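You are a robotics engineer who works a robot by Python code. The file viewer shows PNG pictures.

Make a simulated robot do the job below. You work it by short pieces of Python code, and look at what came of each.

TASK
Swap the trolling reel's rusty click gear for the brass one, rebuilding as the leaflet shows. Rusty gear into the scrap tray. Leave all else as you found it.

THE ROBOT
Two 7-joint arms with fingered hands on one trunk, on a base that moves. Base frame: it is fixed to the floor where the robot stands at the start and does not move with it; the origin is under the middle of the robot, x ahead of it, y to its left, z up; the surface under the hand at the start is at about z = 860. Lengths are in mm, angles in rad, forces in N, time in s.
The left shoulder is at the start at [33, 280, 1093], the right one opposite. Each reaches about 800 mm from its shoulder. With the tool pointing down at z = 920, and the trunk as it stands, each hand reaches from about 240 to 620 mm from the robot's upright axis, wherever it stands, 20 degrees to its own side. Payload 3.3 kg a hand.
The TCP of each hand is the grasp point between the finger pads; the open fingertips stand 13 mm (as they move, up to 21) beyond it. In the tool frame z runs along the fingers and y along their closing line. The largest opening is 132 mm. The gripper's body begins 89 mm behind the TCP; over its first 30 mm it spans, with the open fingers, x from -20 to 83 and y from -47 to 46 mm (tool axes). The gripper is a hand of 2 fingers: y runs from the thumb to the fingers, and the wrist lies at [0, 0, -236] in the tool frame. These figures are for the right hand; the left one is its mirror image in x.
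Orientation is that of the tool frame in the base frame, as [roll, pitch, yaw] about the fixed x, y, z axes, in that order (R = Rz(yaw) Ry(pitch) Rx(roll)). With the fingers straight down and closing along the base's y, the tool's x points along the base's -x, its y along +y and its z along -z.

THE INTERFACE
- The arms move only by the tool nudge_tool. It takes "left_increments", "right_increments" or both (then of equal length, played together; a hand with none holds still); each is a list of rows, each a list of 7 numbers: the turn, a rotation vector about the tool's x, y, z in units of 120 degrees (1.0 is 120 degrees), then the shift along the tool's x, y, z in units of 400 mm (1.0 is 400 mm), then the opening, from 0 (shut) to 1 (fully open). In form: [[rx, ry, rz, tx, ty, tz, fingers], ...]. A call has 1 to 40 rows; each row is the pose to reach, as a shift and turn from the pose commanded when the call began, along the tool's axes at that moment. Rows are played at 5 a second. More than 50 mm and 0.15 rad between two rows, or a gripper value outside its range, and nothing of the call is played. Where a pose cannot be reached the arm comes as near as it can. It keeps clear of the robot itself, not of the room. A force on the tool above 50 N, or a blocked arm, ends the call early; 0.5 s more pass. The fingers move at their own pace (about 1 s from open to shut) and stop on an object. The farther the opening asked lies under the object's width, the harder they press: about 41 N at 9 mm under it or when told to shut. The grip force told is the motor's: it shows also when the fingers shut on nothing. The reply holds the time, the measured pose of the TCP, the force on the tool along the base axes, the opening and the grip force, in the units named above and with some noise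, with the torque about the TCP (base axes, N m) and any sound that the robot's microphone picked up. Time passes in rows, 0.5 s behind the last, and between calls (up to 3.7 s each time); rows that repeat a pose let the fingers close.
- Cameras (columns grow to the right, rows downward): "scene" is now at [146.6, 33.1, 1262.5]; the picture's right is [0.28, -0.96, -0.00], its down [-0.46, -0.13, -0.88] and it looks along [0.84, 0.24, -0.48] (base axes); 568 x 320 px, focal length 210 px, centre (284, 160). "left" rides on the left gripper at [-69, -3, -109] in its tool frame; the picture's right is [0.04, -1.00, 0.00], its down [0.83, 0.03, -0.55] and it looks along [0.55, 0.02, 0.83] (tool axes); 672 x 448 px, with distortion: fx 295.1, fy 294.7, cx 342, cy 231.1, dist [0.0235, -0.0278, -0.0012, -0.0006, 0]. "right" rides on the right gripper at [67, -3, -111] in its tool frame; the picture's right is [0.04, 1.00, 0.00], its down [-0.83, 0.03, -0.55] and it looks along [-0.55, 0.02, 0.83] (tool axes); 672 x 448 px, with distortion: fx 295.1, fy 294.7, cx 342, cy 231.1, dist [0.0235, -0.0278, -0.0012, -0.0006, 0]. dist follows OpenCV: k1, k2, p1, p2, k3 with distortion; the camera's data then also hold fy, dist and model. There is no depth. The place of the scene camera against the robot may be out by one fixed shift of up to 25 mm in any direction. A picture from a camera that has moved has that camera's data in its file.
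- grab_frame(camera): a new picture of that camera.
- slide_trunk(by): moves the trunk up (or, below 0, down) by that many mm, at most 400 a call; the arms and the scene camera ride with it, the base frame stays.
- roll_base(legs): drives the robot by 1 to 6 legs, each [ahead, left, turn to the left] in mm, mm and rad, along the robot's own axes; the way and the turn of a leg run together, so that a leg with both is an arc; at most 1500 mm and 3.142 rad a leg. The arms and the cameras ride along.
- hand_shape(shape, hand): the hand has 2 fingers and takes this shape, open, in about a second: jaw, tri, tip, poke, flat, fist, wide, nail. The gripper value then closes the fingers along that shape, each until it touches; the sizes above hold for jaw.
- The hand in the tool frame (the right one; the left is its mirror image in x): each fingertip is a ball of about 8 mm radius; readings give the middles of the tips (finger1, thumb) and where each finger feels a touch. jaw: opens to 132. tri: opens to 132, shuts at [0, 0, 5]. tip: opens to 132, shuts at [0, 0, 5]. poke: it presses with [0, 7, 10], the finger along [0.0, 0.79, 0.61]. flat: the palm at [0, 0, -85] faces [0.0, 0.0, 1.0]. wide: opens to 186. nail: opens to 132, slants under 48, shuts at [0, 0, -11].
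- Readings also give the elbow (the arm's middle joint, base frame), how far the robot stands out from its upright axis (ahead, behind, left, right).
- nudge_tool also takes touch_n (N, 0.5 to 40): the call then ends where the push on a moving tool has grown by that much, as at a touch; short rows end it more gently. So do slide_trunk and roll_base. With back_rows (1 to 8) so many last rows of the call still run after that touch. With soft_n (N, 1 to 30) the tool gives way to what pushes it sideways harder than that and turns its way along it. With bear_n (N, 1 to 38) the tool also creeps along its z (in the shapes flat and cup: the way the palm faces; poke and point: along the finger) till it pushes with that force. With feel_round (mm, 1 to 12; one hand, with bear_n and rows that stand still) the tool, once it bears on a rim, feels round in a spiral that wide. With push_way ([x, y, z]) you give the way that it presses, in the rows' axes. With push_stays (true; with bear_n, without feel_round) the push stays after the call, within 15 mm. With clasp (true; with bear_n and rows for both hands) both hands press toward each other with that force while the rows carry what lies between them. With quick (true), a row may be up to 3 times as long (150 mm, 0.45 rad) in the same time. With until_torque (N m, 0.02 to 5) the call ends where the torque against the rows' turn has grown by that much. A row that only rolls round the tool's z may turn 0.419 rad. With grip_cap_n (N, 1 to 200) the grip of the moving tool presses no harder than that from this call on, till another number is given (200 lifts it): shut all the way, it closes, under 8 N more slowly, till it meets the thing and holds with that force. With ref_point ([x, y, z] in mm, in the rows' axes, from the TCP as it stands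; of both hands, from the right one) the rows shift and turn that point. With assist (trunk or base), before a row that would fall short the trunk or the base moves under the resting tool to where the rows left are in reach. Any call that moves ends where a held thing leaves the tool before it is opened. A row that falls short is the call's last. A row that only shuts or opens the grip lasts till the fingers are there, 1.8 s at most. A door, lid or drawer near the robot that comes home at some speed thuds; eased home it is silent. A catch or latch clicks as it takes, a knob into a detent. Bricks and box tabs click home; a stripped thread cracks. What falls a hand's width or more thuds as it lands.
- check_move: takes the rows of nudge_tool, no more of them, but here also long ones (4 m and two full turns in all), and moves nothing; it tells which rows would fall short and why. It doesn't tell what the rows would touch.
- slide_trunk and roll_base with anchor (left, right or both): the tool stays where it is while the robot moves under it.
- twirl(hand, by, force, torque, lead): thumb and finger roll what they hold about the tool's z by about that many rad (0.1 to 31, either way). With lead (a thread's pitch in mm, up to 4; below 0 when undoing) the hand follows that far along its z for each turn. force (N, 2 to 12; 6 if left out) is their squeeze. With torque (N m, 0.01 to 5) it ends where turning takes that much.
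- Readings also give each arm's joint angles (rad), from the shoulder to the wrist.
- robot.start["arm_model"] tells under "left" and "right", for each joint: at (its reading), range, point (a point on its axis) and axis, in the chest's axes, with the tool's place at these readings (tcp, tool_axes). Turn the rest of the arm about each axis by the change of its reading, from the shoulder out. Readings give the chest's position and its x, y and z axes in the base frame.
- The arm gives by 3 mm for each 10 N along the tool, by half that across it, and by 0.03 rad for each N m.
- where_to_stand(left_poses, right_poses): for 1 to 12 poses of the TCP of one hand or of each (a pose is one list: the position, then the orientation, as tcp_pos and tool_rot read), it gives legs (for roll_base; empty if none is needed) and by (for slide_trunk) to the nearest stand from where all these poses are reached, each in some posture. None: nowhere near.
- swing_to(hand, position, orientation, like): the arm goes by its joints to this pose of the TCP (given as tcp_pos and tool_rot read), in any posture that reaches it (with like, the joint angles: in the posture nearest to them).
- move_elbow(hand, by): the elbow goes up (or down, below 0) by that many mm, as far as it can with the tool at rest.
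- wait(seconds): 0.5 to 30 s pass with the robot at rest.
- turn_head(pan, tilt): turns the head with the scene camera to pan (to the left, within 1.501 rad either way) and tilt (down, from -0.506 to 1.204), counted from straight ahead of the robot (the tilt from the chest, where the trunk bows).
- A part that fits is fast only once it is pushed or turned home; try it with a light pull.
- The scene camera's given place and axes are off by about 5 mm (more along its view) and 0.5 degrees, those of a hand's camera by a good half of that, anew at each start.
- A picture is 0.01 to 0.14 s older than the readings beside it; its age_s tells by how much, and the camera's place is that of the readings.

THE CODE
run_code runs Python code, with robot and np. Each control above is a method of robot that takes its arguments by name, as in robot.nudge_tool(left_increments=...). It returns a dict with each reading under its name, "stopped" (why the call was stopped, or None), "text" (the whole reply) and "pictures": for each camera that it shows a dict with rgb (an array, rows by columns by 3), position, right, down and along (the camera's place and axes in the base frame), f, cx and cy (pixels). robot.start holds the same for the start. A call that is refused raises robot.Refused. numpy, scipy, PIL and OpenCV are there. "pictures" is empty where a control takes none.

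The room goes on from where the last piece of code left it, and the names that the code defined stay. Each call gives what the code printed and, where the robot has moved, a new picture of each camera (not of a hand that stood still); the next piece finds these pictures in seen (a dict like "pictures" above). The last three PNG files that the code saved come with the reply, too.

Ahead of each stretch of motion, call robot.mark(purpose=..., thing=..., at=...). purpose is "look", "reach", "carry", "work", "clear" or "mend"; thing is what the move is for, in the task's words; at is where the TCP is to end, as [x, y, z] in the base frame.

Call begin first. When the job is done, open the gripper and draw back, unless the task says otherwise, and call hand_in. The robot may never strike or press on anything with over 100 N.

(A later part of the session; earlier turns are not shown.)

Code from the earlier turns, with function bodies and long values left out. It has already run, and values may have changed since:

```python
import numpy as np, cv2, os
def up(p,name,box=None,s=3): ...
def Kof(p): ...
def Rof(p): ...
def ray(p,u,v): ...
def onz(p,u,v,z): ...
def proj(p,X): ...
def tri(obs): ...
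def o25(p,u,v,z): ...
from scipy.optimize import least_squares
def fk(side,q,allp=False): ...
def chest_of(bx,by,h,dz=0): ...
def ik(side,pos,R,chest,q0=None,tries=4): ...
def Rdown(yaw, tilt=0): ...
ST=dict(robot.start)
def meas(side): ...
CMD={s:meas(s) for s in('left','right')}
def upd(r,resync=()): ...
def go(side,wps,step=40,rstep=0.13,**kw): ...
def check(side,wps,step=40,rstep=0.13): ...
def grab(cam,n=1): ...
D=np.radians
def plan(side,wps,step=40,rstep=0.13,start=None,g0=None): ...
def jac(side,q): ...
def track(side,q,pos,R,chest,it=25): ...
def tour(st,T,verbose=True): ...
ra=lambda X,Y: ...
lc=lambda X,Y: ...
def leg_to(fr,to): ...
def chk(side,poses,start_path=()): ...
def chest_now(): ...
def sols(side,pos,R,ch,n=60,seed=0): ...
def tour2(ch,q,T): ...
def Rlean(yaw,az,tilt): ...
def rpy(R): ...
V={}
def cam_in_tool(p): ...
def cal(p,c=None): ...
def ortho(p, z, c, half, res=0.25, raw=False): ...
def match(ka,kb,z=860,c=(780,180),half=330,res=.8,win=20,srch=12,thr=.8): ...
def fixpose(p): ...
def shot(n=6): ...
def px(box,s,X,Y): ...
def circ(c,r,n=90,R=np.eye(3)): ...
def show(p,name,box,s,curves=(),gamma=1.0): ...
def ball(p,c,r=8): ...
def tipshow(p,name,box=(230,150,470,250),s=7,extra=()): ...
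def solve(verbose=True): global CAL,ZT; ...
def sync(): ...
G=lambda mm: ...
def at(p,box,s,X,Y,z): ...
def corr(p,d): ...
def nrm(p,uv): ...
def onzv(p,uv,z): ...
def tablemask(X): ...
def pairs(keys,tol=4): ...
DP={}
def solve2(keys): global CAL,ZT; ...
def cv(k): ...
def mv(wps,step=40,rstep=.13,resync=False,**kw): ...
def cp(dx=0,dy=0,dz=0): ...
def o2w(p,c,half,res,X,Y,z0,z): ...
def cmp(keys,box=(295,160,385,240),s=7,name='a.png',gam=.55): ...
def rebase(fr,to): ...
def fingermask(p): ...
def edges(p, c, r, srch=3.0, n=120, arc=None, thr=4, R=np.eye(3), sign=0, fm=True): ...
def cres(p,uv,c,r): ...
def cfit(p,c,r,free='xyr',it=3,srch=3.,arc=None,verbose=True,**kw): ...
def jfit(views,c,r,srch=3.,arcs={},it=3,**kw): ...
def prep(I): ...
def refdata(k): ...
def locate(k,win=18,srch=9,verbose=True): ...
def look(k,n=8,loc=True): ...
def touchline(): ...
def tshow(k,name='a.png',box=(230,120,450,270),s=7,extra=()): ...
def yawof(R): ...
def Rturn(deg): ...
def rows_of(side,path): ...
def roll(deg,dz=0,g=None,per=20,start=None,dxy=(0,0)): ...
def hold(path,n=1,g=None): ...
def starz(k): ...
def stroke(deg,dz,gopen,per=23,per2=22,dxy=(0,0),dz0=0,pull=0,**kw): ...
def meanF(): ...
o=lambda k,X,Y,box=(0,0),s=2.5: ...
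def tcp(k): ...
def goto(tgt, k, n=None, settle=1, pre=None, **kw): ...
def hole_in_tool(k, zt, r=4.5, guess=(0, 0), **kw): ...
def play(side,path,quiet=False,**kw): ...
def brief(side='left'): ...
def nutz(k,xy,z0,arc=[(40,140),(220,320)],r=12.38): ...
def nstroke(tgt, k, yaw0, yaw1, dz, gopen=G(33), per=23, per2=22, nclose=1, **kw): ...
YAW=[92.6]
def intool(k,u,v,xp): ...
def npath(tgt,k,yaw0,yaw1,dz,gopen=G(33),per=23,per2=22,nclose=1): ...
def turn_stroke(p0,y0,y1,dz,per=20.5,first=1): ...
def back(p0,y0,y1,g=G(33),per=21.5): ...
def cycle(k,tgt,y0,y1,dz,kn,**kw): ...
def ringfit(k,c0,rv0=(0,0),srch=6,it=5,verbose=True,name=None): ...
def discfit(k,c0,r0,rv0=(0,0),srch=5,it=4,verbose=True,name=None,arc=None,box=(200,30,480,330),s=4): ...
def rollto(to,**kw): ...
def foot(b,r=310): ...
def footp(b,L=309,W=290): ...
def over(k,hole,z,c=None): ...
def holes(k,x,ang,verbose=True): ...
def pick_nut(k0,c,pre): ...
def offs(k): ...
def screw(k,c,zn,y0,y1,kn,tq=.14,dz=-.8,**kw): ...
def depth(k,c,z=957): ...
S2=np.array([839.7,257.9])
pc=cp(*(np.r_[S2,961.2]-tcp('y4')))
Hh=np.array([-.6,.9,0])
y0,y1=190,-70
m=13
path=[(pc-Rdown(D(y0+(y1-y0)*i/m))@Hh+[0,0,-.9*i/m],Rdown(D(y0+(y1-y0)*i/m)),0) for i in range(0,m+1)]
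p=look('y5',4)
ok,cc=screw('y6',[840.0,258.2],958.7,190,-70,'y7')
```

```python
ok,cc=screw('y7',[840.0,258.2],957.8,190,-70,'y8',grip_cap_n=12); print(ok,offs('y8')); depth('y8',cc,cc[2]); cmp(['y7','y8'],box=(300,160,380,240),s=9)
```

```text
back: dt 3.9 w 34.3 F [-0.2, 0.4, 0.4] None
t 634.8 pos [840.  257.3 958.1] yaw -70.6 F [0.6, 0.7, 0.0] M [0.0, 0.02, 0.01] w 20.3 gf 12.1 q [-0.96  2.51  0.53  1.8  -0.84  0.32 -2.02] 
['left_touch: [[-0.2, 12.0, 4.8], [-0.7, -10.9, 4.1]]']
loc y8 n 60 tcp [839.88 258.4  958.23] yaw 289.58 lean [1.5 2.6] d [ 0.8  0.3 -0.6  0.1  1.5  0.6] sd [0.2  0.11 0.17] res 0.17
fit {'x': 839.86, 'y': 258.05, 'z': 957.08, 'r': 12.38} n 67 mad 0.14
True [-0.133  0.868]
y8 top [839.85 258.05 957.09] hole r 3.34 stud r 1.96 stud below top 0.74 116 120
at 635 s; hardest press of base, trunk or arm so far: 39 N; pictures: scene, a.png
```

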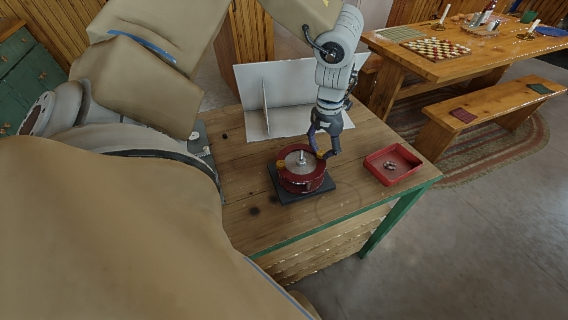

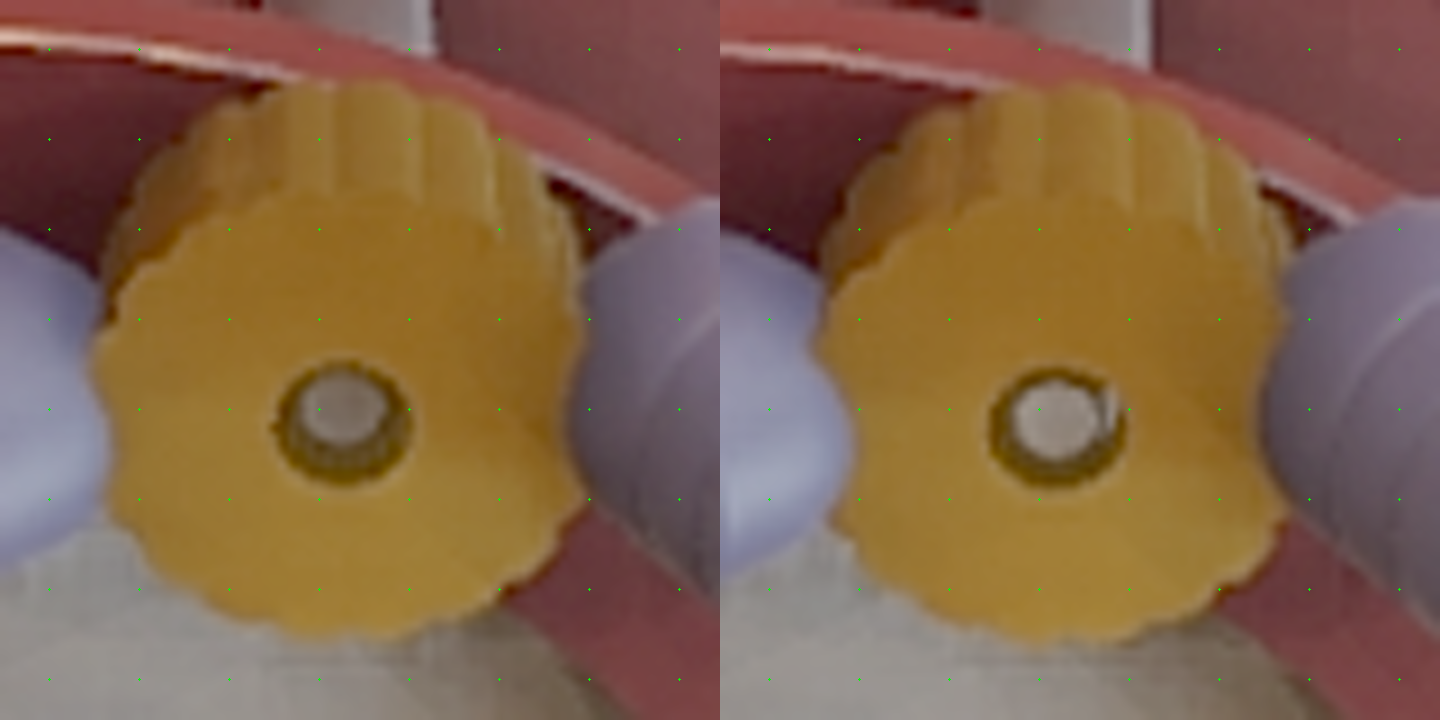

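```python
p0=cp(*(np.array([839.9,258.1,958.2])-tcp('y8')))
play('left',back(p0,YAW[0],150),quiet=True); YAW[0]=150; print(ST['left_gripper_width'],ST['stopped'],ST['left_wrist_force'])
p=look('y9',4); cc,_,_=cfit(p,[839.9,258.1,957],12.38,'xy'); d=np.r_[cc[:2],958.2]-tcp('y9'); print(d)
if ST['left_gripper_width']>29 and np.linalg.norm(d)<2.5:
    p0=cp(*(d*.7))
    r=play('left',hold(turn_stroke(p0,150,0,-.3,per=7.5),1),until_torque=.16,grip_cap_n=24); touchline(); print(r.get('heard'))
    YAW[0]=yawof(CMD['left'][1]); look('y10',6); depth('y10',cc,957); cmp(['y9','y10'],box=(300,160,380,240),s=9)
```

```text
33.8 None [1.6, 0.6, -0.9]
loc y9 n 46 tcp [839.48 258.73 958.05] yaw 149.86 lean [6.3 4.4] d [ 0.  -0.  -0.   0.3  0.6 -0.8] sd [0.27 0.18 0.21] res 0.10
fit {'x': 839.63, 'y': 259.28, 'z': 957.0, 'r': 12.38} n 120 mad 0.15
[0.156 0.553 0.15 ]
t 639.9 pos [840.4 257.7 957.5] yaw 148.3 F [3.8, -1.0, 0.1] M [-0.03, 0.02, 0.07] w 19.2 gf 24.5 q [-1.1   2.4   0.8   1.76 -1.07  0.25  1.72] STOP stopped in row 3 (left hand): the torque grew by the amount asked; the commanded pose is now the measured one
['left_touch: [[-0.4, 11.7, 5.1], [3.2, -12.4, 7.3]]']
None
loc y10 n 36 tcp [841.18 257.46 957.37] yaw 148.44 lean [ 3.9 -0.3] d [-1.2 -0.1  0.6  1.8 -0.2  2.1] sd [0.29 0.21 0.25] res 0.17
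y10 top [840.05 258.94 958.  ] hole r 3.30 stud r 1.94 stud below top 0.91 120 120
at 640 s; hardest press of base, trunk or arm so far: 39 N; pictures: scene, left, a.png
```

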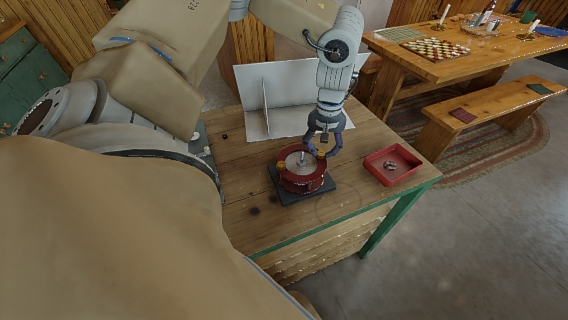

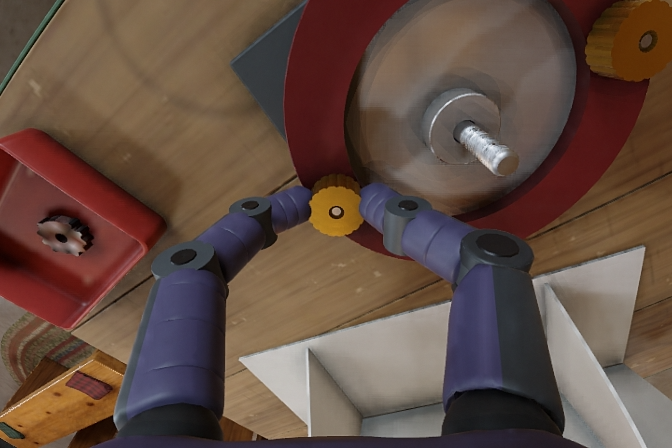

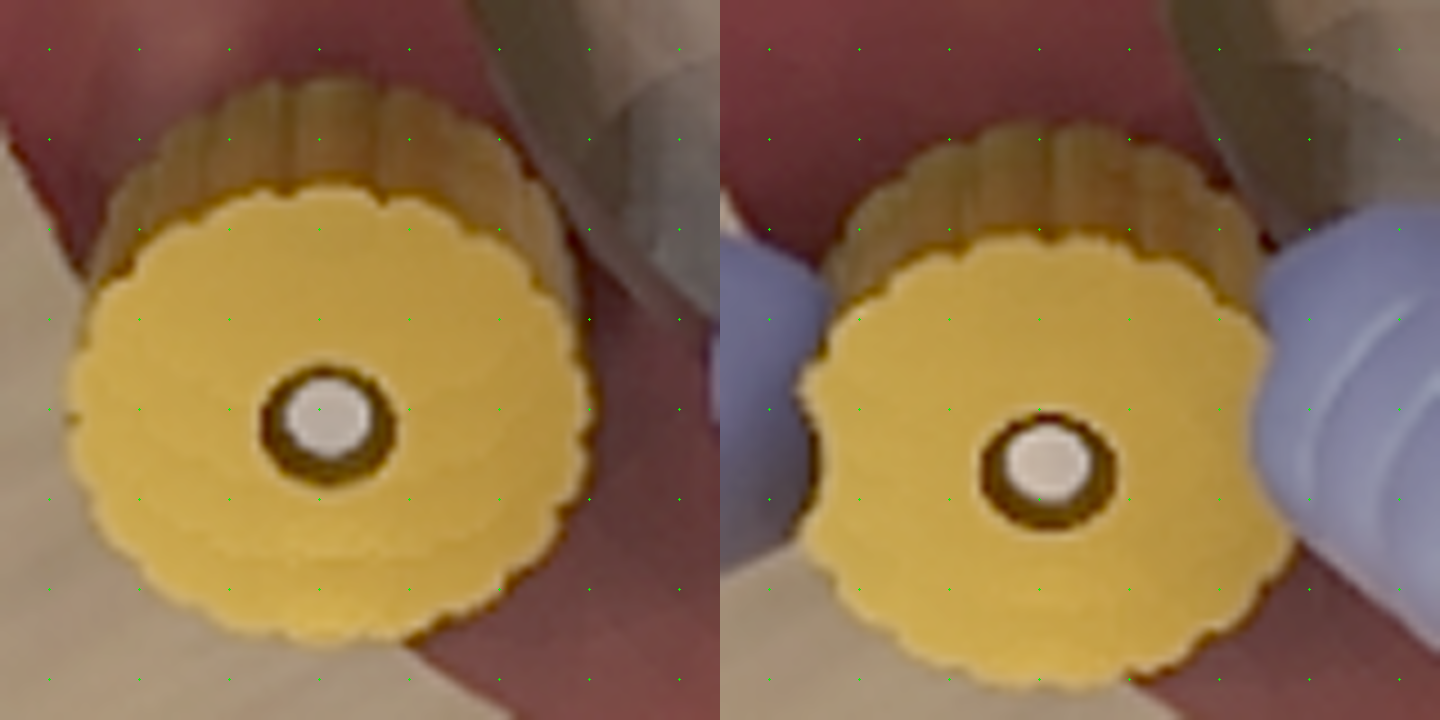

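```python
cc,_,_=cfit(cv('y10'),[839.6,259.2,957],12.38,'xy'); d=np.r_[cc[:2],958.2]-tcp('y10'); print(d)
mv([dict(g=G(28),n=1),dict(p=cp(*(d*.8)),n=1),dict(n=1)],grip_cap_n=12)
p=look('y11',4); cc,_,_=cfit(p,[839.6,259.2,957],12.38,'xy'); d=np.r_[cc[:2],958.2]-tcp('y11'); print(d)
```

```text
fit {'x': 839.56, 'y': 259.31, 'z': 957.0, 'r': 12.38} n 79 mad 0.18
[-1.62   1.845  0.833]
t 641.3 pos [840.3 259.  958.1] yaw 148.0 F [0.2, -0.8, 0.5] M [-0.01, 0.01, 0.0] w 27.9 gf 0.1 q [-1.09  2.4   0.8   1.76 -1.07  0.25  1.7 ] 
   cam-tcp [839.74 259.56 958.35] yaw 147.97 lean [3.3 2.7] cmd [839.1  259.18 958.17] tips [[0.0, 22.5, 4.7], [1.4, -21.9, 3.8]]
loc y11 n 47 tcp [838.99 259.29 958.2 ] yaw 148.01 lean [2.7 2.9] d [-0.8 -0.3 -0.2  0.1  0.6  0.6] sd [0.27 0.18 0.21] res 0.13
fit {'x': 839.67, 'y': 259.26, 'z': 957.0, 'r': 12.38} n 113 mad 0.17
[ 0.677 -0.026  0.005]
at 641 s; hardest press of base, trunk or arm so far: 39 N; pictures: scene, left
```

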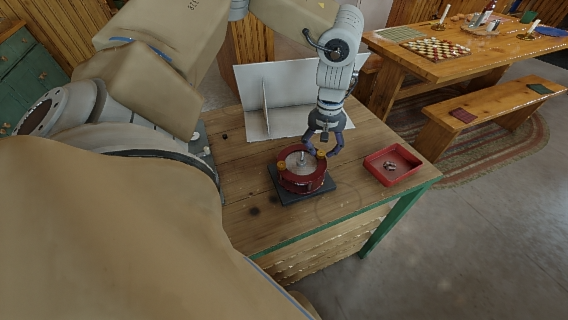

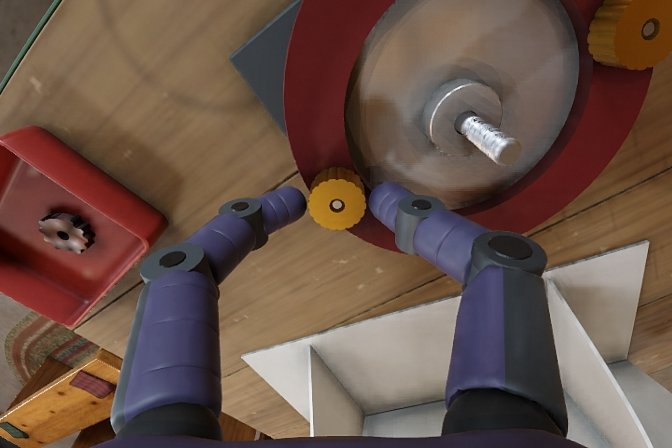

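```python
mv([dict(g=0,n=1)],grip_cap_n=16); touchline()
y0=yawof(CMD['left'][1])
r=play('left',hold(turn_stroke(cp(.3,0,0),y0,y0-120,-.25,per=6,first=0),1),until_torque=.15); touchline(); print(r.get('heard'))
YAW[0]=yawof(CMD['left'][1]); look('y12',6); depth('y12',cc,957); cmp(['y11','y12'],box=(300,160,380,240),s=9)
```

```text
t 642.6 pos [840.7 258.9 957.8] yaw 148.3 F [3.1, -1.3, 0.1] M [-0.11, 0.03, 0.19] w 21.2 gf 16.1 q [-1.1   2.4   0.8   1.75 -1.07  0.25  1.71] 
   | left_mean force: [1.27, -0.41, -0.09]
   cam-tcp [840.22 258.7  958.65] yaw 148.31 lean [ 4.2 -1.1] cmd [839.1  259.18 958.17] tips [[-0.2, 17.1, 4.9], [-0.9, -18.4, 4.6]]
['left_touch: [[-0.1, 12.0, 4.3], [4.3, -20.5, 13.5]]']
t 643.5 pos [840.9 257.7 957.2] yaw 145.4 F [1.7, -0.7, 1.4] M [-0.11, -0.01, 0.55] w 20.7 gf 15.9 q [-1.09  2.41  0.78  1.76 -1.07  0.26  1.67] STOP stopped in row 3 (left hand): the torque grew by the amount asked; the commanded pose is now the measured one
['left_touch: [[-2.1, 13.0, 8.0], [3.8, -18.4, 12.6]]']
None
loc y12 n 50 tcp [841.11 257.99 957.71] yaw 145.67 lean [-0.7 -6.1] d [-0.4 -0.4  0.2 -0.  -0.2  1.2] sd [0.27 0.17 0.2 ] res 0.16
y12 top [840.05 258.81 957.92] hole r 3.30 stud r 1.96 stud below top 0.87 120 120
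at 644 s; hardest press of base, trunk or arm so far: 39 N; pictures: scene, left, a.png
```

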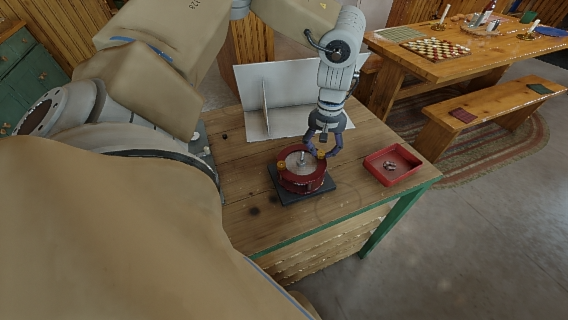

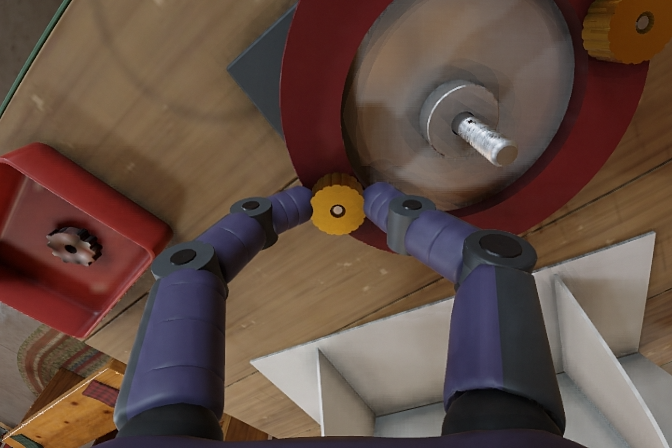

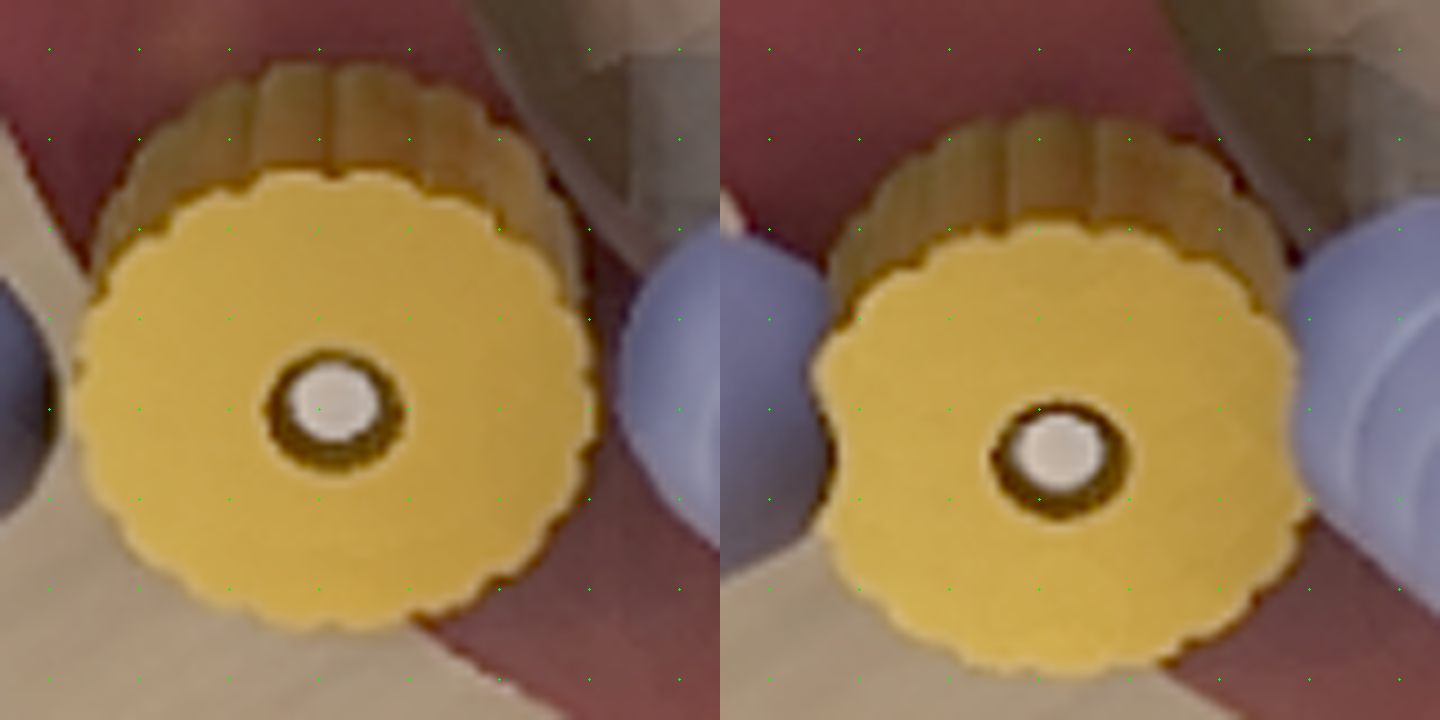

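```python
for k in ['y5','y6','y7','y8','y9','y10','y11','y12','x7','x8','x9','x10']:
    c0=[839.8,258.6,957] if k[0]=='y' else [833.9,138.2,957]
    t,_,_=cfit(cv(k),c0,12.38,'xyz',verbose=False); print(k,t.round(2),'tcp-top %.2f'%(tcp(k)[2]-t[2]),offs(k).round(2))
robot.mark(purpose='mend',thing='second knurled nut',at=[839.8,258.8,959.3])
mv([dict(g=G(29),n=1),dict(p=cp(-1.0,1.0,1.9),n=1),dict(n=1)],grip_cap_n=14)
p=look('y13',6); cc,_,_=cfit(p,[839.6,259.2,957],12.38,'xyz'); print(cc-tcp('y13'),offs('y13'))
```

```text
y5 [839.87 257.93 959.06] tcp-top 1.73 [-0.14  0.78]
y6 [839.83 258.21 958.79] tcp-top -0.22 [-0.16  0.79]
y7 [839.92 258.09 957.81] tcp-top 0.87 [-0.09  0.83]
y8 [839.86 258.06 957.08] tcp-top 1.14 [-0.13  0.87]
y9 [839.97 259.06 957.74] tcp-top 0.31 [0.89 1.1 ]
y10 [840.05 258.94 958.01] tcp-top -0.64 [0.79 1.1 ]
y11 [840.03 258.97 957.84] tcp-top 0.35 [0.74 0.85]
y12 [840.05 258.81 957.92] tcp-top -0.21 [0.79 1.1 ]
x7 [834.2  138.32 956.66] tcp-top 1.30 [0.25 0.55]
x8 [833.99 138.43 957.01] tcp-top 0.93 [ 0.19 -0.3 ]
x9 [833.97 138.09 956.63] tcp-top 1.42 [-0.31  0.5 ]
x10 [833.84 138.18 956.88] tcp-top 1.09 [-0.05  0.37]
t 644.9 pos [839.2 259.7 959.2] yaw 144.2 F [-0.1, 0.1, -0.6] M [-0.01, 0.01, -0.01] w 29.4 gf 0.0 q [-1.08  2.41  0.78  1.75 -1.06  0.26  1.64] 
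   cam-tcp [837.88 259.51 958.47] yaw 144.34 lean [-0.8 -2.6] cmd [839.9 258.7 959.1] tips [[0.3, 22.8, 5.3], [-0.7, -22.6, 5.0]]
loc y13 n 56 tcp [839.09 259.26 959.36] yaw 144.28 lean [-0.7 -2.1] d [ 1.2 -0.2  0.9  0.5 -0.1 -1.1] sd [0.28 0.17 0.21] res 0.14
fit {'x': 840.08, 'y': 258.98, 'z': 957.61, 'r': 12.38} n 119 mad 0.13
[ 0.989 -0.277 -1.753] [1.043 0.901]
at 645 s; hardest press of base, trunk or arm so far: 39 N; pictures: scene, left
```

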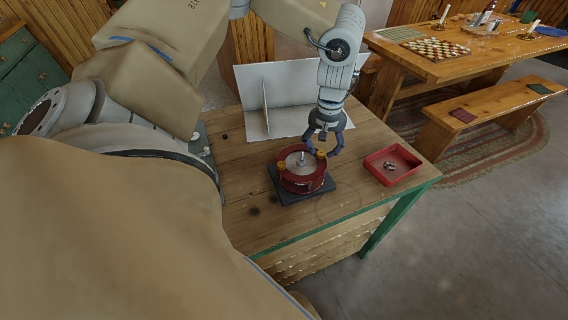

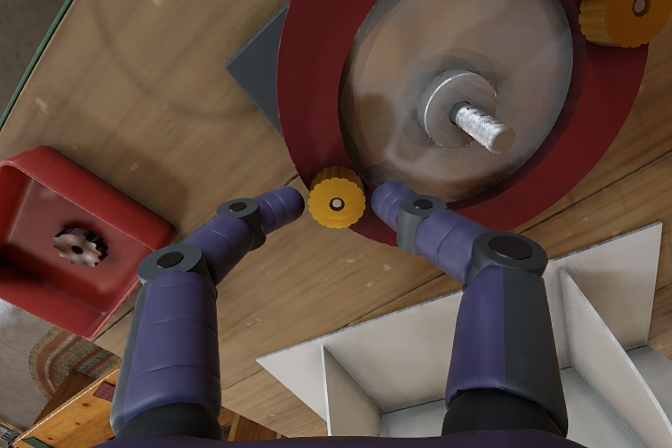

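```python
robot.mark(purpose='work',thing='second knurled nut',at=[840,258.9,959.2])
mv([dict(p=cp(.4,-.1,0),n=1),dict(g=0,n=1)],grip_cap_n=16); touchline()
if abs(ST['left_moment'][2])<.1:
    y0=yawof(CMD['left'][1])
    r=play('left',hold(turn_stroke(cp(),y0,y0-120,-.2,per=6,first=0),1),until_torque=.15); touchline(); print(r.get('heard'))
    YAW[0]=yawof(CMD['left'][1]); look('y14',6); depth('y14',cc,957); print(tcp('y14'),offs('y14')); cmp(['y13','y14'],box=(300,160,380,240),s=9)
```

```text
t 646.0 pos [839.2 259.4 958.9] yaw 144.2 F [-0.3, 0.9, -0.2] M [0.0, 0.03, -0.01] w 19.1 gf 15.6 q [-1.08  2.41  0.78  1.76 -1.06  0.26  1.65] 
   cam-tcp [837.94 259.25 958.21] yaw 144.34 lean [-1.2 -2.2] cmd [840.3 258.6 959.1] tips [[-0.3, 17.0, 5.4], [-0.4, -17.3, 4.7]]
['left_touch: [[-0.1, 12.1, 4.8], [-0.4, -11.8, 4.1]]']
t 651.2 pos [840.8 259.1 958.1] yaw 40.1 F [1.2, 2.6, 0.2] M [0.02, 0.06, 0.14] w 17.3 gf 16.1 q [-0.95  2.52  0.51  1.8  -0.82  0.33 -0.08] STOP stopped in row 18 (left hand): the torque grew by the amount asked; the commanded pose is now the measured one
['left_touch: [[0.4, 10.7, 4.7], [0.0, -11.6, 4.4]]']
None
loc y14 n 62 tcp [840.   259.08 958.67] yaw 40.01 lean [2.6 1.9] d [-1.2  0.6  0.4  0.4  0.  -0.1] sd [0.22 0.15 0.22] res 0.12
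y14 top [840.09 259.25 956.86] hole r 3.33 stud r 1.99 stud below top 0.60 120 120
[840.002 259.076 958.673] [0.196 0.614]
at 651 s; hardest press of base, trunk or arm so far: 39 N; pictures: scene, left, a.png
```

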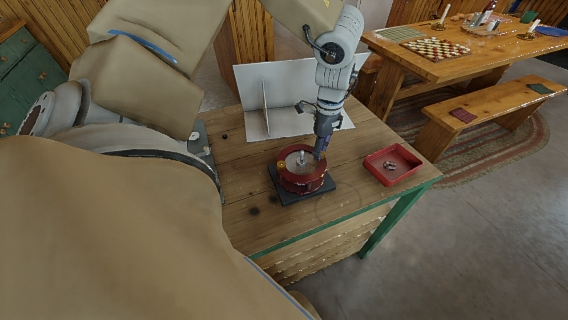

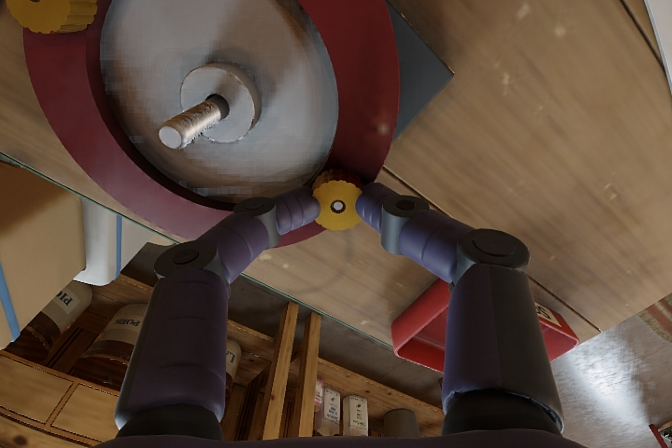

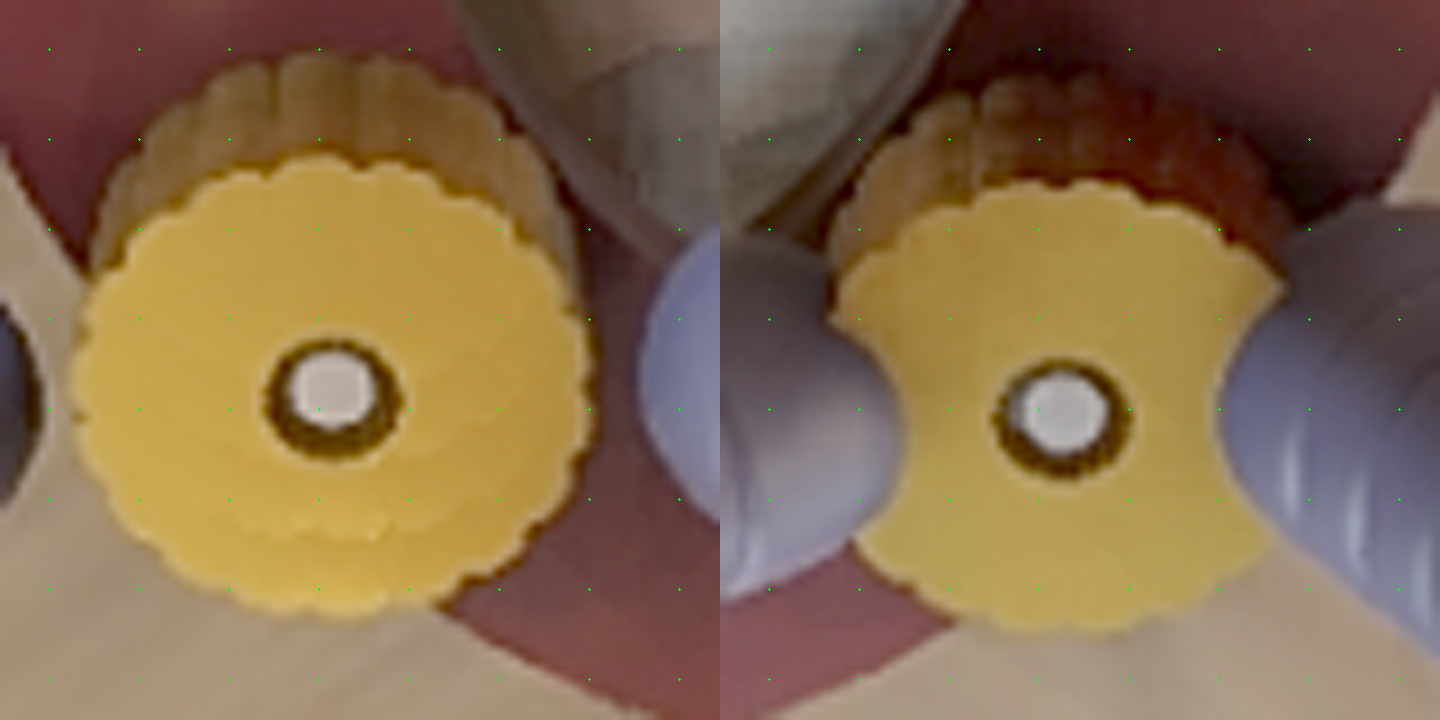

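```python
AX=np.array([837.05,198.45]); R91=Rdown(D(91.2))
wps=[dict(g=G(32),n=1),dict(p=cp(0,0,20),n=1),dict(p=[828,245,1012],R=Rdown(D(48)),g=G(38)),dict(p=[795,80,1003],R=Rdown(D(70)),g=G(46)),dict(p=[690,-50,955],R=Rdown(D(88))),dict(p=[560,-140,925],R=R91),dict(p=[530.4,-154.3,902],step=20)]
t=check('left',wps,rstep=.146); print(len(plan('left',wps,rstep=.146)))
print([k for k in V if k[0]=='w'])
if 'every row is in reach' in t:
    robot.mark(purpose='reach',thing='bronze washer',at=[530.4,-154.3,884.4])
    mv(wps+[dict(n=1)],rstep=.146,grip_cap_n=5)
    p=look('b0',8,loc=False); tshow('b0')
```

```text
every row is in reach
left fingertips at the last pose, as now bent (base frame): [[542.0, -152.0, 898.0], [511.0, -153.0, 898.0]]
21
['w1', 'w2', 'wG', 'wL', 'wP', 'wD', 'wU']
t 656.6 pos [ 526.6 -153.7  902.7] yaw 90.6 F [-0.3, -0.8, 0.6] M [0.0, 0.0, -0.02] w 46.0 gf 0.1 q [ 0.29  1.8  -1.32  1.04 -0.67  0.65 -0.63] 
   cam-tcp [ 526.52 -153.24  902.81] yaw 90.60 lean [ 0.1 -0.4] cmd [ 530.4 -154.3  902. ] tips [[-0.6, 30.0, 5.5], [0.5, -32.3, 5.4]]
at 657 s; hardest press of base, trunk or arm so far: 39 N; pictures: scene, left, a.png
```

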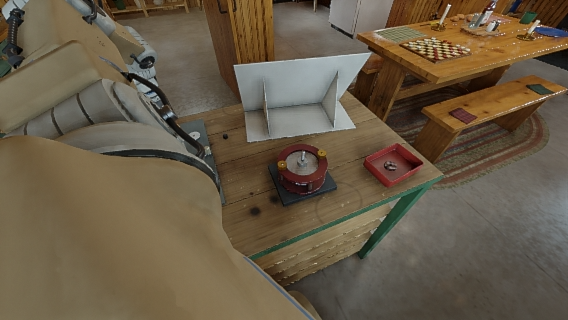

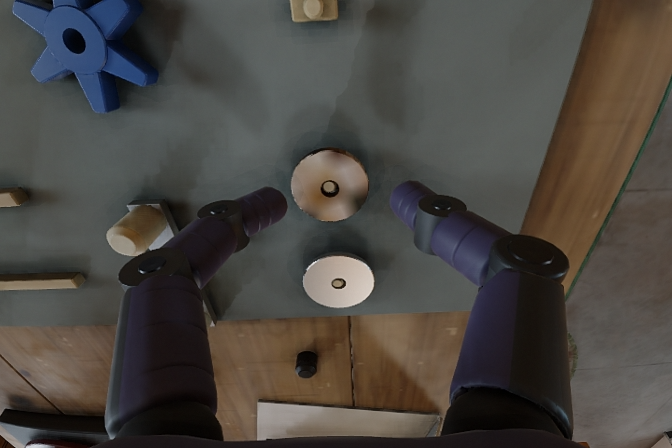

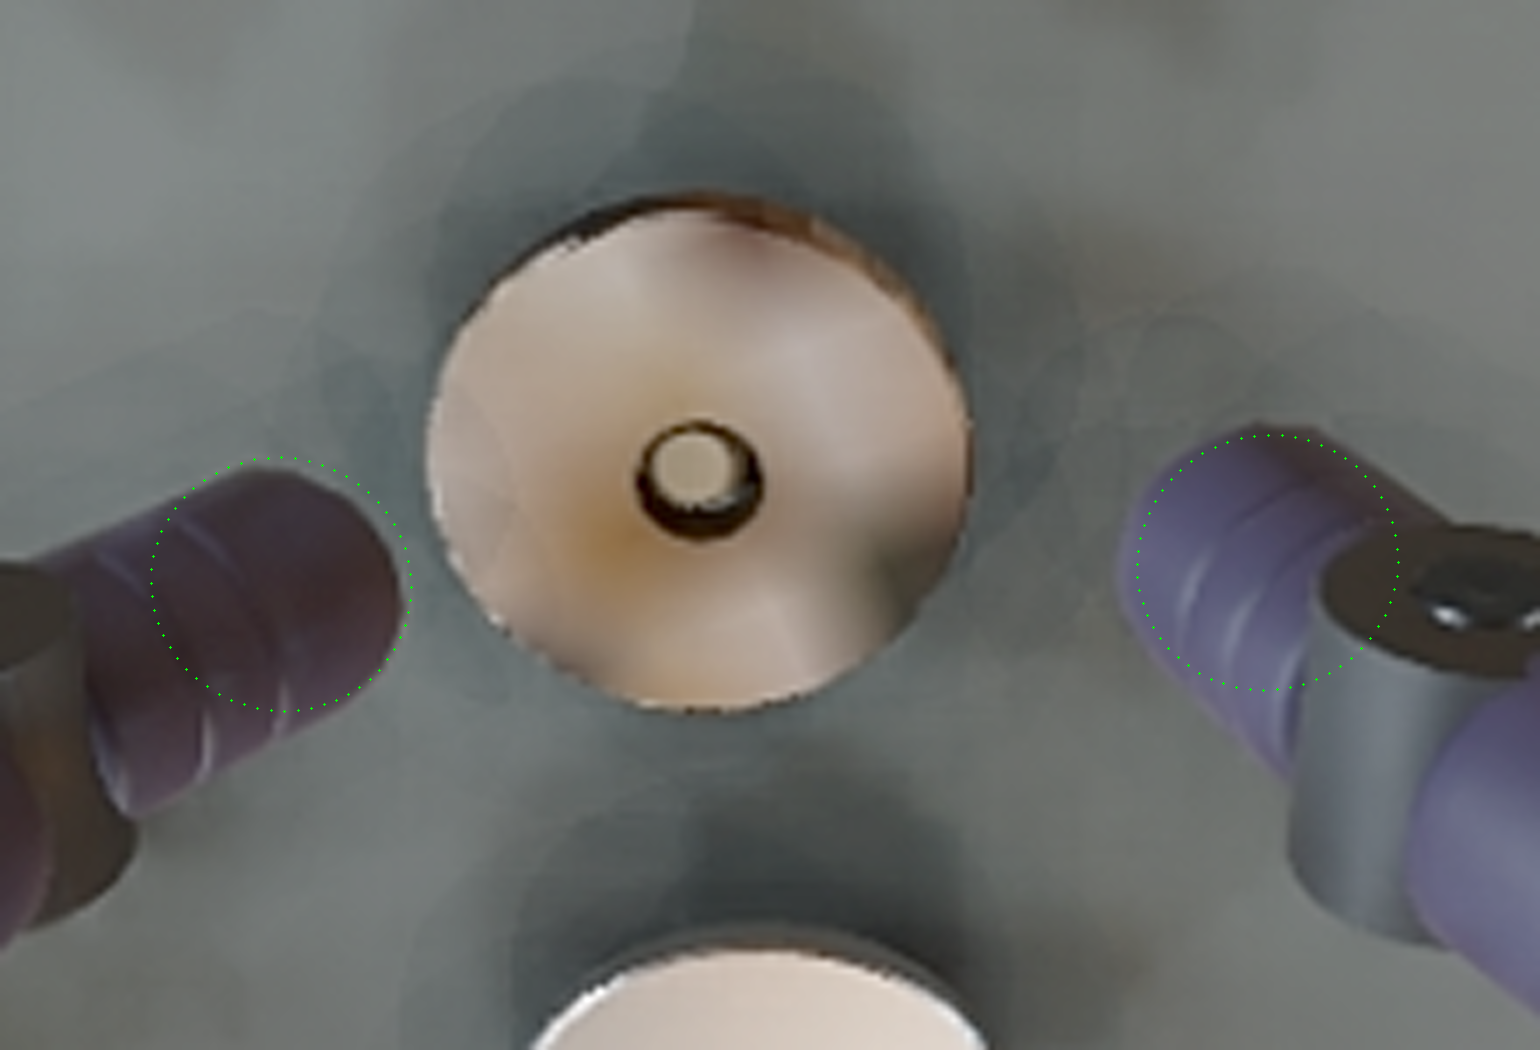

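```python
print(list(V.keys()))
p=cv('b0'); c,_,_=cfit(p,[530.3,-154.3,881.9],18.5,'xyz',srch=4); c2,_,_=cfit(p,[530.3,-154.3,881.9],18.5,'xy',srch=4)
h,_,_=cfit(p,c,4.5,'xyr',fm=False)
s,_,_=cfit(p,[528.5,-89.7,881],21.2,'xyz',srch=4)
x=discfit('b0',c,18.5,name='a.png',box=(270,130,400,320),s=7)
```

```text
['a', 'b', 'b2', 'c', 'capG', 't', 'm1', 'f1', 'f2', 'f3', 'f4', 'f5', 'f6', 'f7', 'f8', 'f9', 'f10', 'f11', 'f12', 'f13', 'f14', 'h0', 'h1', 'h2', 'hG', 'hL', 'hM', 'hD', 'hU', 's1', 's2', 'sG', 'sL', 'sL2', 'sT1', 'sT2', 'sT3', 'sT4', 'sT5', 'sUp', 'sM', 'sD', 'sU', 'w1', 'w2', 'wG', 'wL', 'wP', 'wD', 'wU', 'b1', 'b2_', 'bG', 'bL', 'bP', 'bD', 'bU', 'n1', 'n1G', 'n1T', 'n1a', 'n1b', 'n1c', 'n1L', 'n1P', 'n1D', 'n1U', 'n2', 'n2G', 'n2a', 'n2b', 'n2c', 'n2d', 'n2e', 'n2f', 'n2g', 'n2h', 'n2i', 'n2j', 'n2P', 'n2D', 'n2U', 'r0', 'r1', 'rG', 'rH', 'rL', 'rM', 'rP', 'rD', 'rU', 's0', 'sH', 'sP', 'g0', 'g1', 'gG', 'gH', 'gL', 'gM', 'gN', 't0', 'tD', 'tU', 'q0', 'q1', 'qG', 'qH', 'qL', 'q2', 'q3', 'q4', 'q5', 'q6', 'q7', 'q8', 'u0', 'uG', 'uH', 'uH2', 'u1', 'u2', 'u3', 'u4', 'u5', 'u6', 'v0', 'vG', 'vH', 'v1', 'v2', 'v3', 'v4', 'v5', 'v6', 'v7', 'x0', 'xG', 'xH', 'x1', 'x2', 'x3', 'x4', 'x5', 'x6', 'x7', 'x8', 'x9', 'x10', 'y0', 'yG', 'yH', 'y1', 'y2', 'y3', 'y4', 'y5', 'y6', 'y7', 'y8', 'y9', 'y10', 'y11', 'y12', 'y13', 'y14', 'b0']
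fit {'x': 530.59, 'y': -153.67, 'z': 884.11, 'r': 18.5} n 120 mad 0.12
fit {'x': 530.94, 'y': -152.56, 'z': 881.9, 'r': 18.5} n 108 mad 0.26
fit {'x': 530.46, 'y': -153.54, 'z': 884.11, 'r': 4.49} n 110 mad 0.05
fit {'x': 528.73, 'y': -91.7, 'z': 884.63, 'r': 21.2} n 120 mad 0.12
b0 disc [ 530.59 -153.9   884.85] tilt deg about x,y [-1.28  1.41] in tool [-0.7   4.06 17.96] mad 0.25 180
at 657 s; hardest press of base, trunk or arm so far: 39 N; pictures: a.png
```

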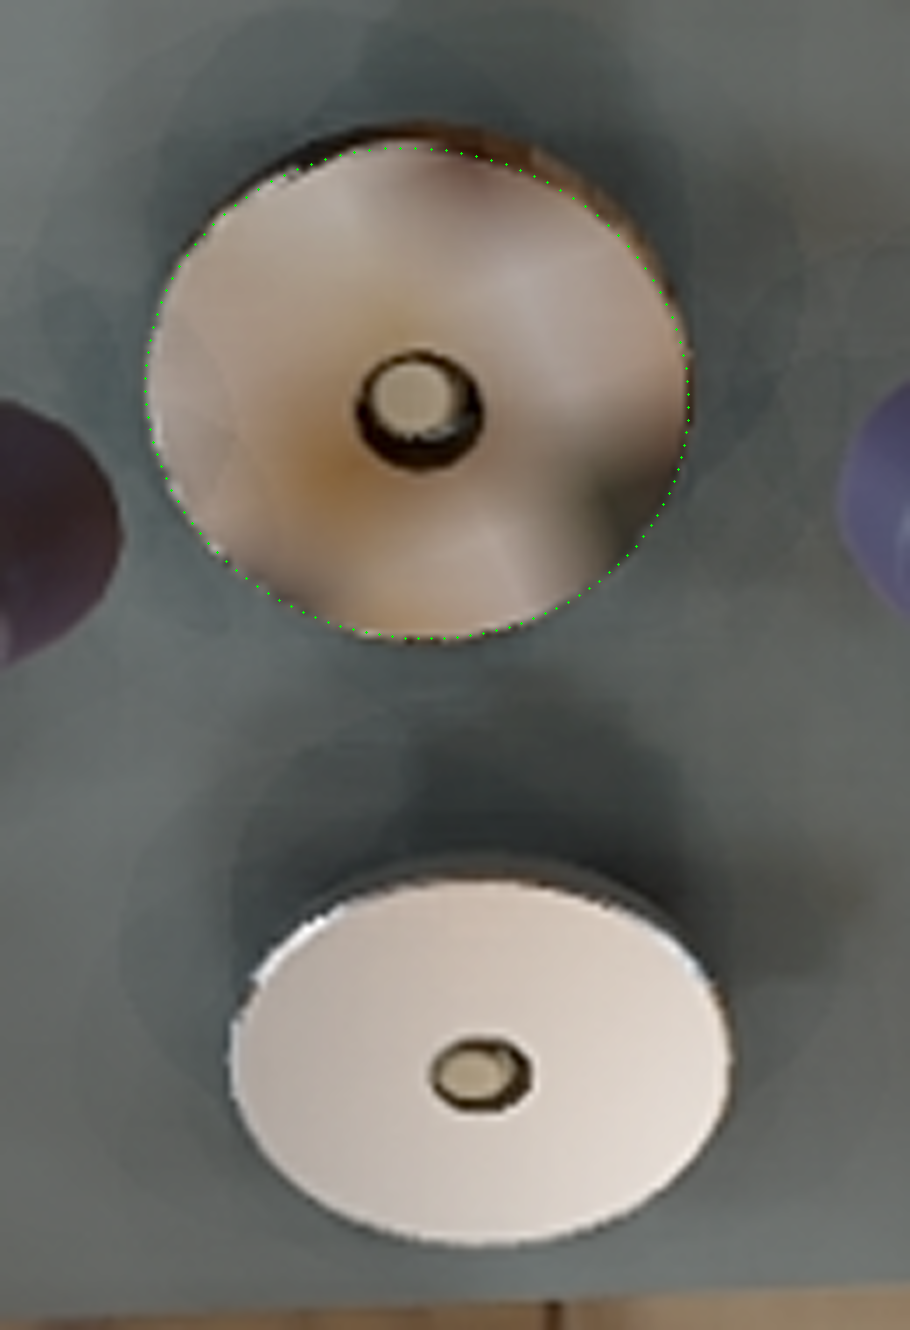

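```python
for k,z in [('b1',954.3),('b2_',954.3),('bG',954.3),('bL',None),('bP',None),('bD',None),('bU',882.5)]:
    t=tcp(k); c0=[t[0],t[1],t[2]-2.5] if z is None else ([843,191.3,z] if z>900 else [530.5,-154,z])
    c,_,_=cfit(cv(k),c0,18.5,'xyz',srch=3,verbose=False); print(k,t.round(2),c.round(2),(t-c).round(2),V[k].get('tips'))
cmp(['bG','bL','bD','bU'],box=(280,150,400,250),s=3)
```

```text
b1 [844.97 191.86 966.53] [843.19 190.67 955.04] [ 1.79  1.2  11.5 ] None
b2_ [842.07 191.16 956.57] [842.71 190.26 955.04] [-0.65  0.89  1.53] None
bG [842.46 190.34 956.79] [842.61 190.45 954.6 ] [-0.14 -0.11  2.18] None
bL [ 842.06  190.35 1007.02] [ 842.14  189.42 1006.14] [-0.08  0.93  0.88] None
bP [ 529.99 -156.28  887.93] [ 530.07 -155.51  885.02] [-0.07 -0.77  2.91] None
bD [ 530.3  -154.03  884.26] [ 530.42 -153.36  881.75] [-0.13 -0.67  2.51] None
bU [ 538.21 -149.58  925.26] [ 530.18 -153.97  883.64] [ 8.03  4.39 41.62] None
at 657 s; hardest press of base, trunk or arm so far: 39 N; pictures: a.png
```

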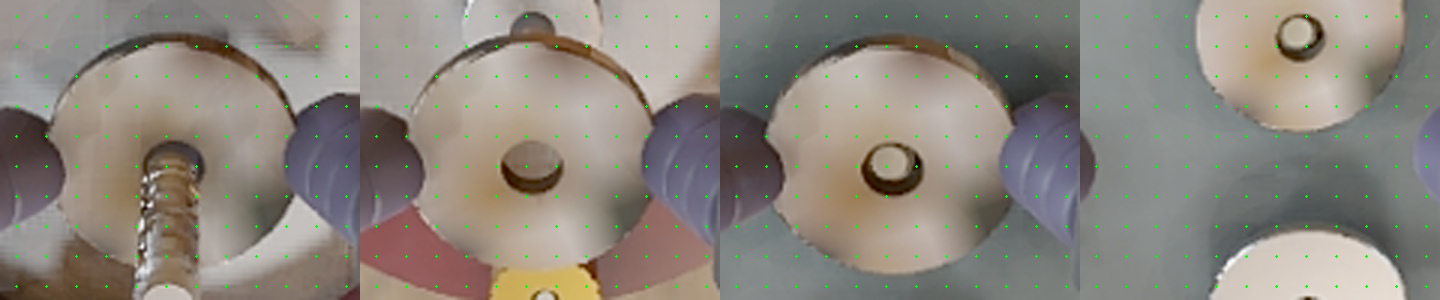

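```python
def holepx(k,g=(337.4,205.5),zt=2.3,r=4.5):
    h,rr=hole_in_tool(k,zt,r); return h.round(2),round(rr,2)
print(holepx('bD'),holepx('bG'),holepx('bL'))
mv([dict(p=cp(2.0,0,-14),n=2),dict(p=cp(2.0,0,-18),n=1),dict(n=1)],touch_n=3)
look('b3',6,loc=False); print(holepx('b3')); cmp(['bD','b3'],box=(260,150,420,260),s=5)
```

```text
(array([0.46, 0.12, 2.3 ]), np.float64(4.55)) (array([ 0.15, -0.02,  2.3 ]), np.float64(4.56)) (array([0.15, 0.16, 2.3 ]), np.float64(4.53))
t 657.7 pos [ 528.3 -153.4  884.8] yaw 90.6 F [0.4, 0.0, 0.8] M [-0.03, 0.03, -0.02] w 46.0 gf 0.1 q [ 0.3   1.76 -1.35  1.03 -0.63  0.63 -0.61] 
   cam-tcp [ 528.62 -154.05  883.93] yaw 90.64 lean [-2.3 -1.4] cmd [ 532.4 -154.3  884. ] tips [[-0.6, 30.0, 5.5], [0.5, -32.3, 5.4]]
(array([-0.27,  1.55,  2.3 ]), np.float64(4.28))
at 658 s; hardest press of base, trunk or arm so far: 39 N; pictures: scene, left, a.png
```

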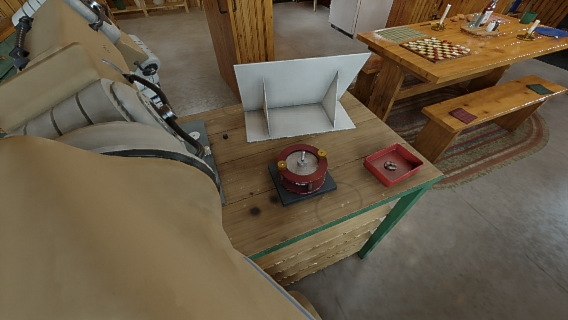

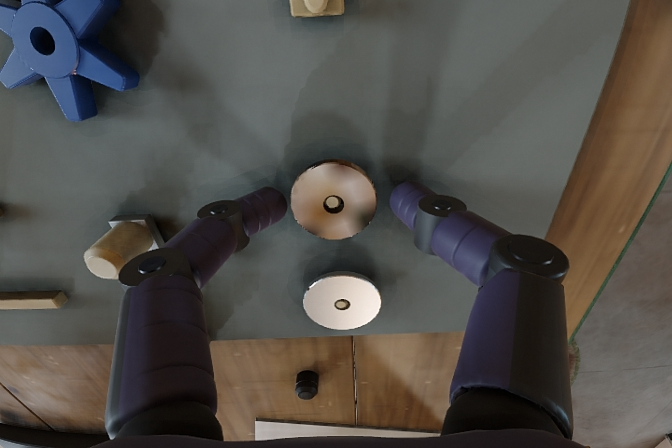

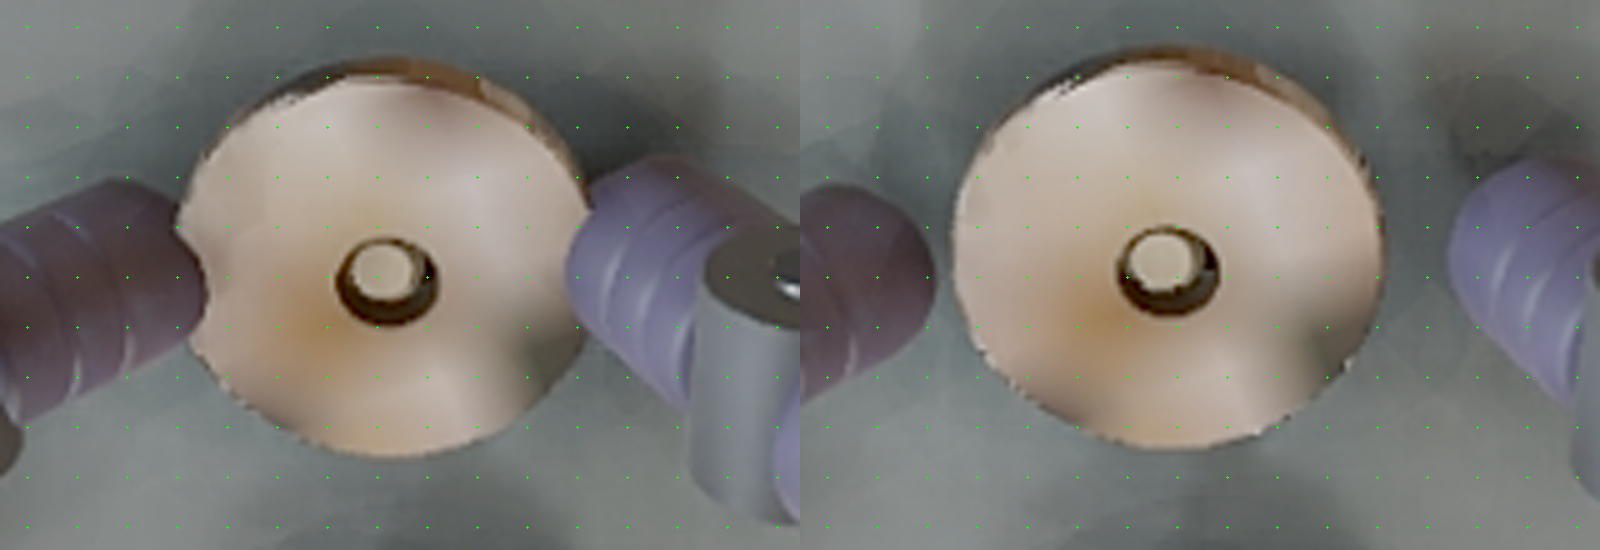

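```python
def reg(ka,kb,c=(337,202),r0=14,r1=42,sect=True):
    A=cv2.cvtColor(V[ka]['rgb'],cv2.COLOR_RGB2GRAY).astype(np.float32);B=cv2.cvtColor(V[kb]['rgb'],cv2.COLOR_RGB2GRAY).astype(np.float32)
    yy,xx=np.mgrid[:448,:672]; m=(np.hypot(xx-c[0],yy-c[1])<r1+3)&(np.abs(xx-c[0])<30)
    from scipy.ndimage import map_coordinates,gaussian_filter
    A=gaussian_filter(A,.7);B=gaussian_filter(B,.7); X,Y=xx[m]-c[0],yy[m]-c[1]
    f=lambda x:x[3]*map_coordinates(B,[c[1]+x[1]+x[2]*Y,c[0]+x[0]+x[2]*X],order=1)+x[4]-A[m]
    s=least_squares(f,[-3,-2,1,1,0],loss='soft_l1',f_scale=5,x_scale=[1,1,.03,.05,5]); print(s.x.round(3),np.std(s.fun))
reg('bD','b3'); reg('bD','bL')
print(V['bD']['tcp'],DP.get('bD'),V['b3']['tcp'],V['bU']['tcp'])
try:
    locate('b3'); locate('b0')
except Exception as e: print(e)
```

```text
[-3.992 -2.138  1.013  0.944  0.877] 5.002838495078903
[-0.85  -1.12   0.964  1.03  -8.826] 22.63154424978544
[ 530.296 -154.032  884.261] None [ 528.617 -154.048  883.932] [ 538.211 -149.579  925.259]
loc b3 n 30 tcp [ 528.36 -152.21  884.55] yaw 90.65 lean [-0.8 -0.5] d [-0.3  1.8  0.6  0.9 -1.5  0.2] sd [0.28 0.55 0.47] res 0.26
loc b0 n 31 tcp [ 525.66 -153.17  902.46] yaw 90.58 lean [-0.1 -0.5] d [-0.9  0.1 -0.3 -0.1  0.2 -0.4] sd [0.28 0.46 0.41] res 0.23
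at 658 s; hardest press of base, trunk or arm so far: 39 N; pictures: none, as the robot has not moved
```

```python
mv([dict(p=cp(1.6,-1.0,.6),g=G(42),n=1),dict(n=1)])
look('b4',4,loc=False); reg('bD','b4'); h=holepx('b4'); print(h)
```

```text
t 658.6 pos [ 529.6 -153.5  885.6] yaw 90.6 F [-0.2, -0.5, -0.6] M [-0.02, 0.0, 0.05] w 41.4 gf 0.0 q [ 0.31  1.77 -1.37  1.05 -0.62  0.63 -0.6 ] 
   cam-tcp [ 529.99 -153.88  885.17] yaw 90.68 lean [-4.9 -0.8] cmd [ 534.  -155.3  884.6] tips [[0.2, 28.4, 5.4], [0.5, -29.3, 5.0]]
[-0.816  0.423  0.998  0.956 -0.416] 3.8231217080086877
(array([0.67, 0.44, 2.3 ]), np.float64(4.55))
at 659 s; hardest press of base, trunk or arm so far: 39 N; pictures: scene, left
```

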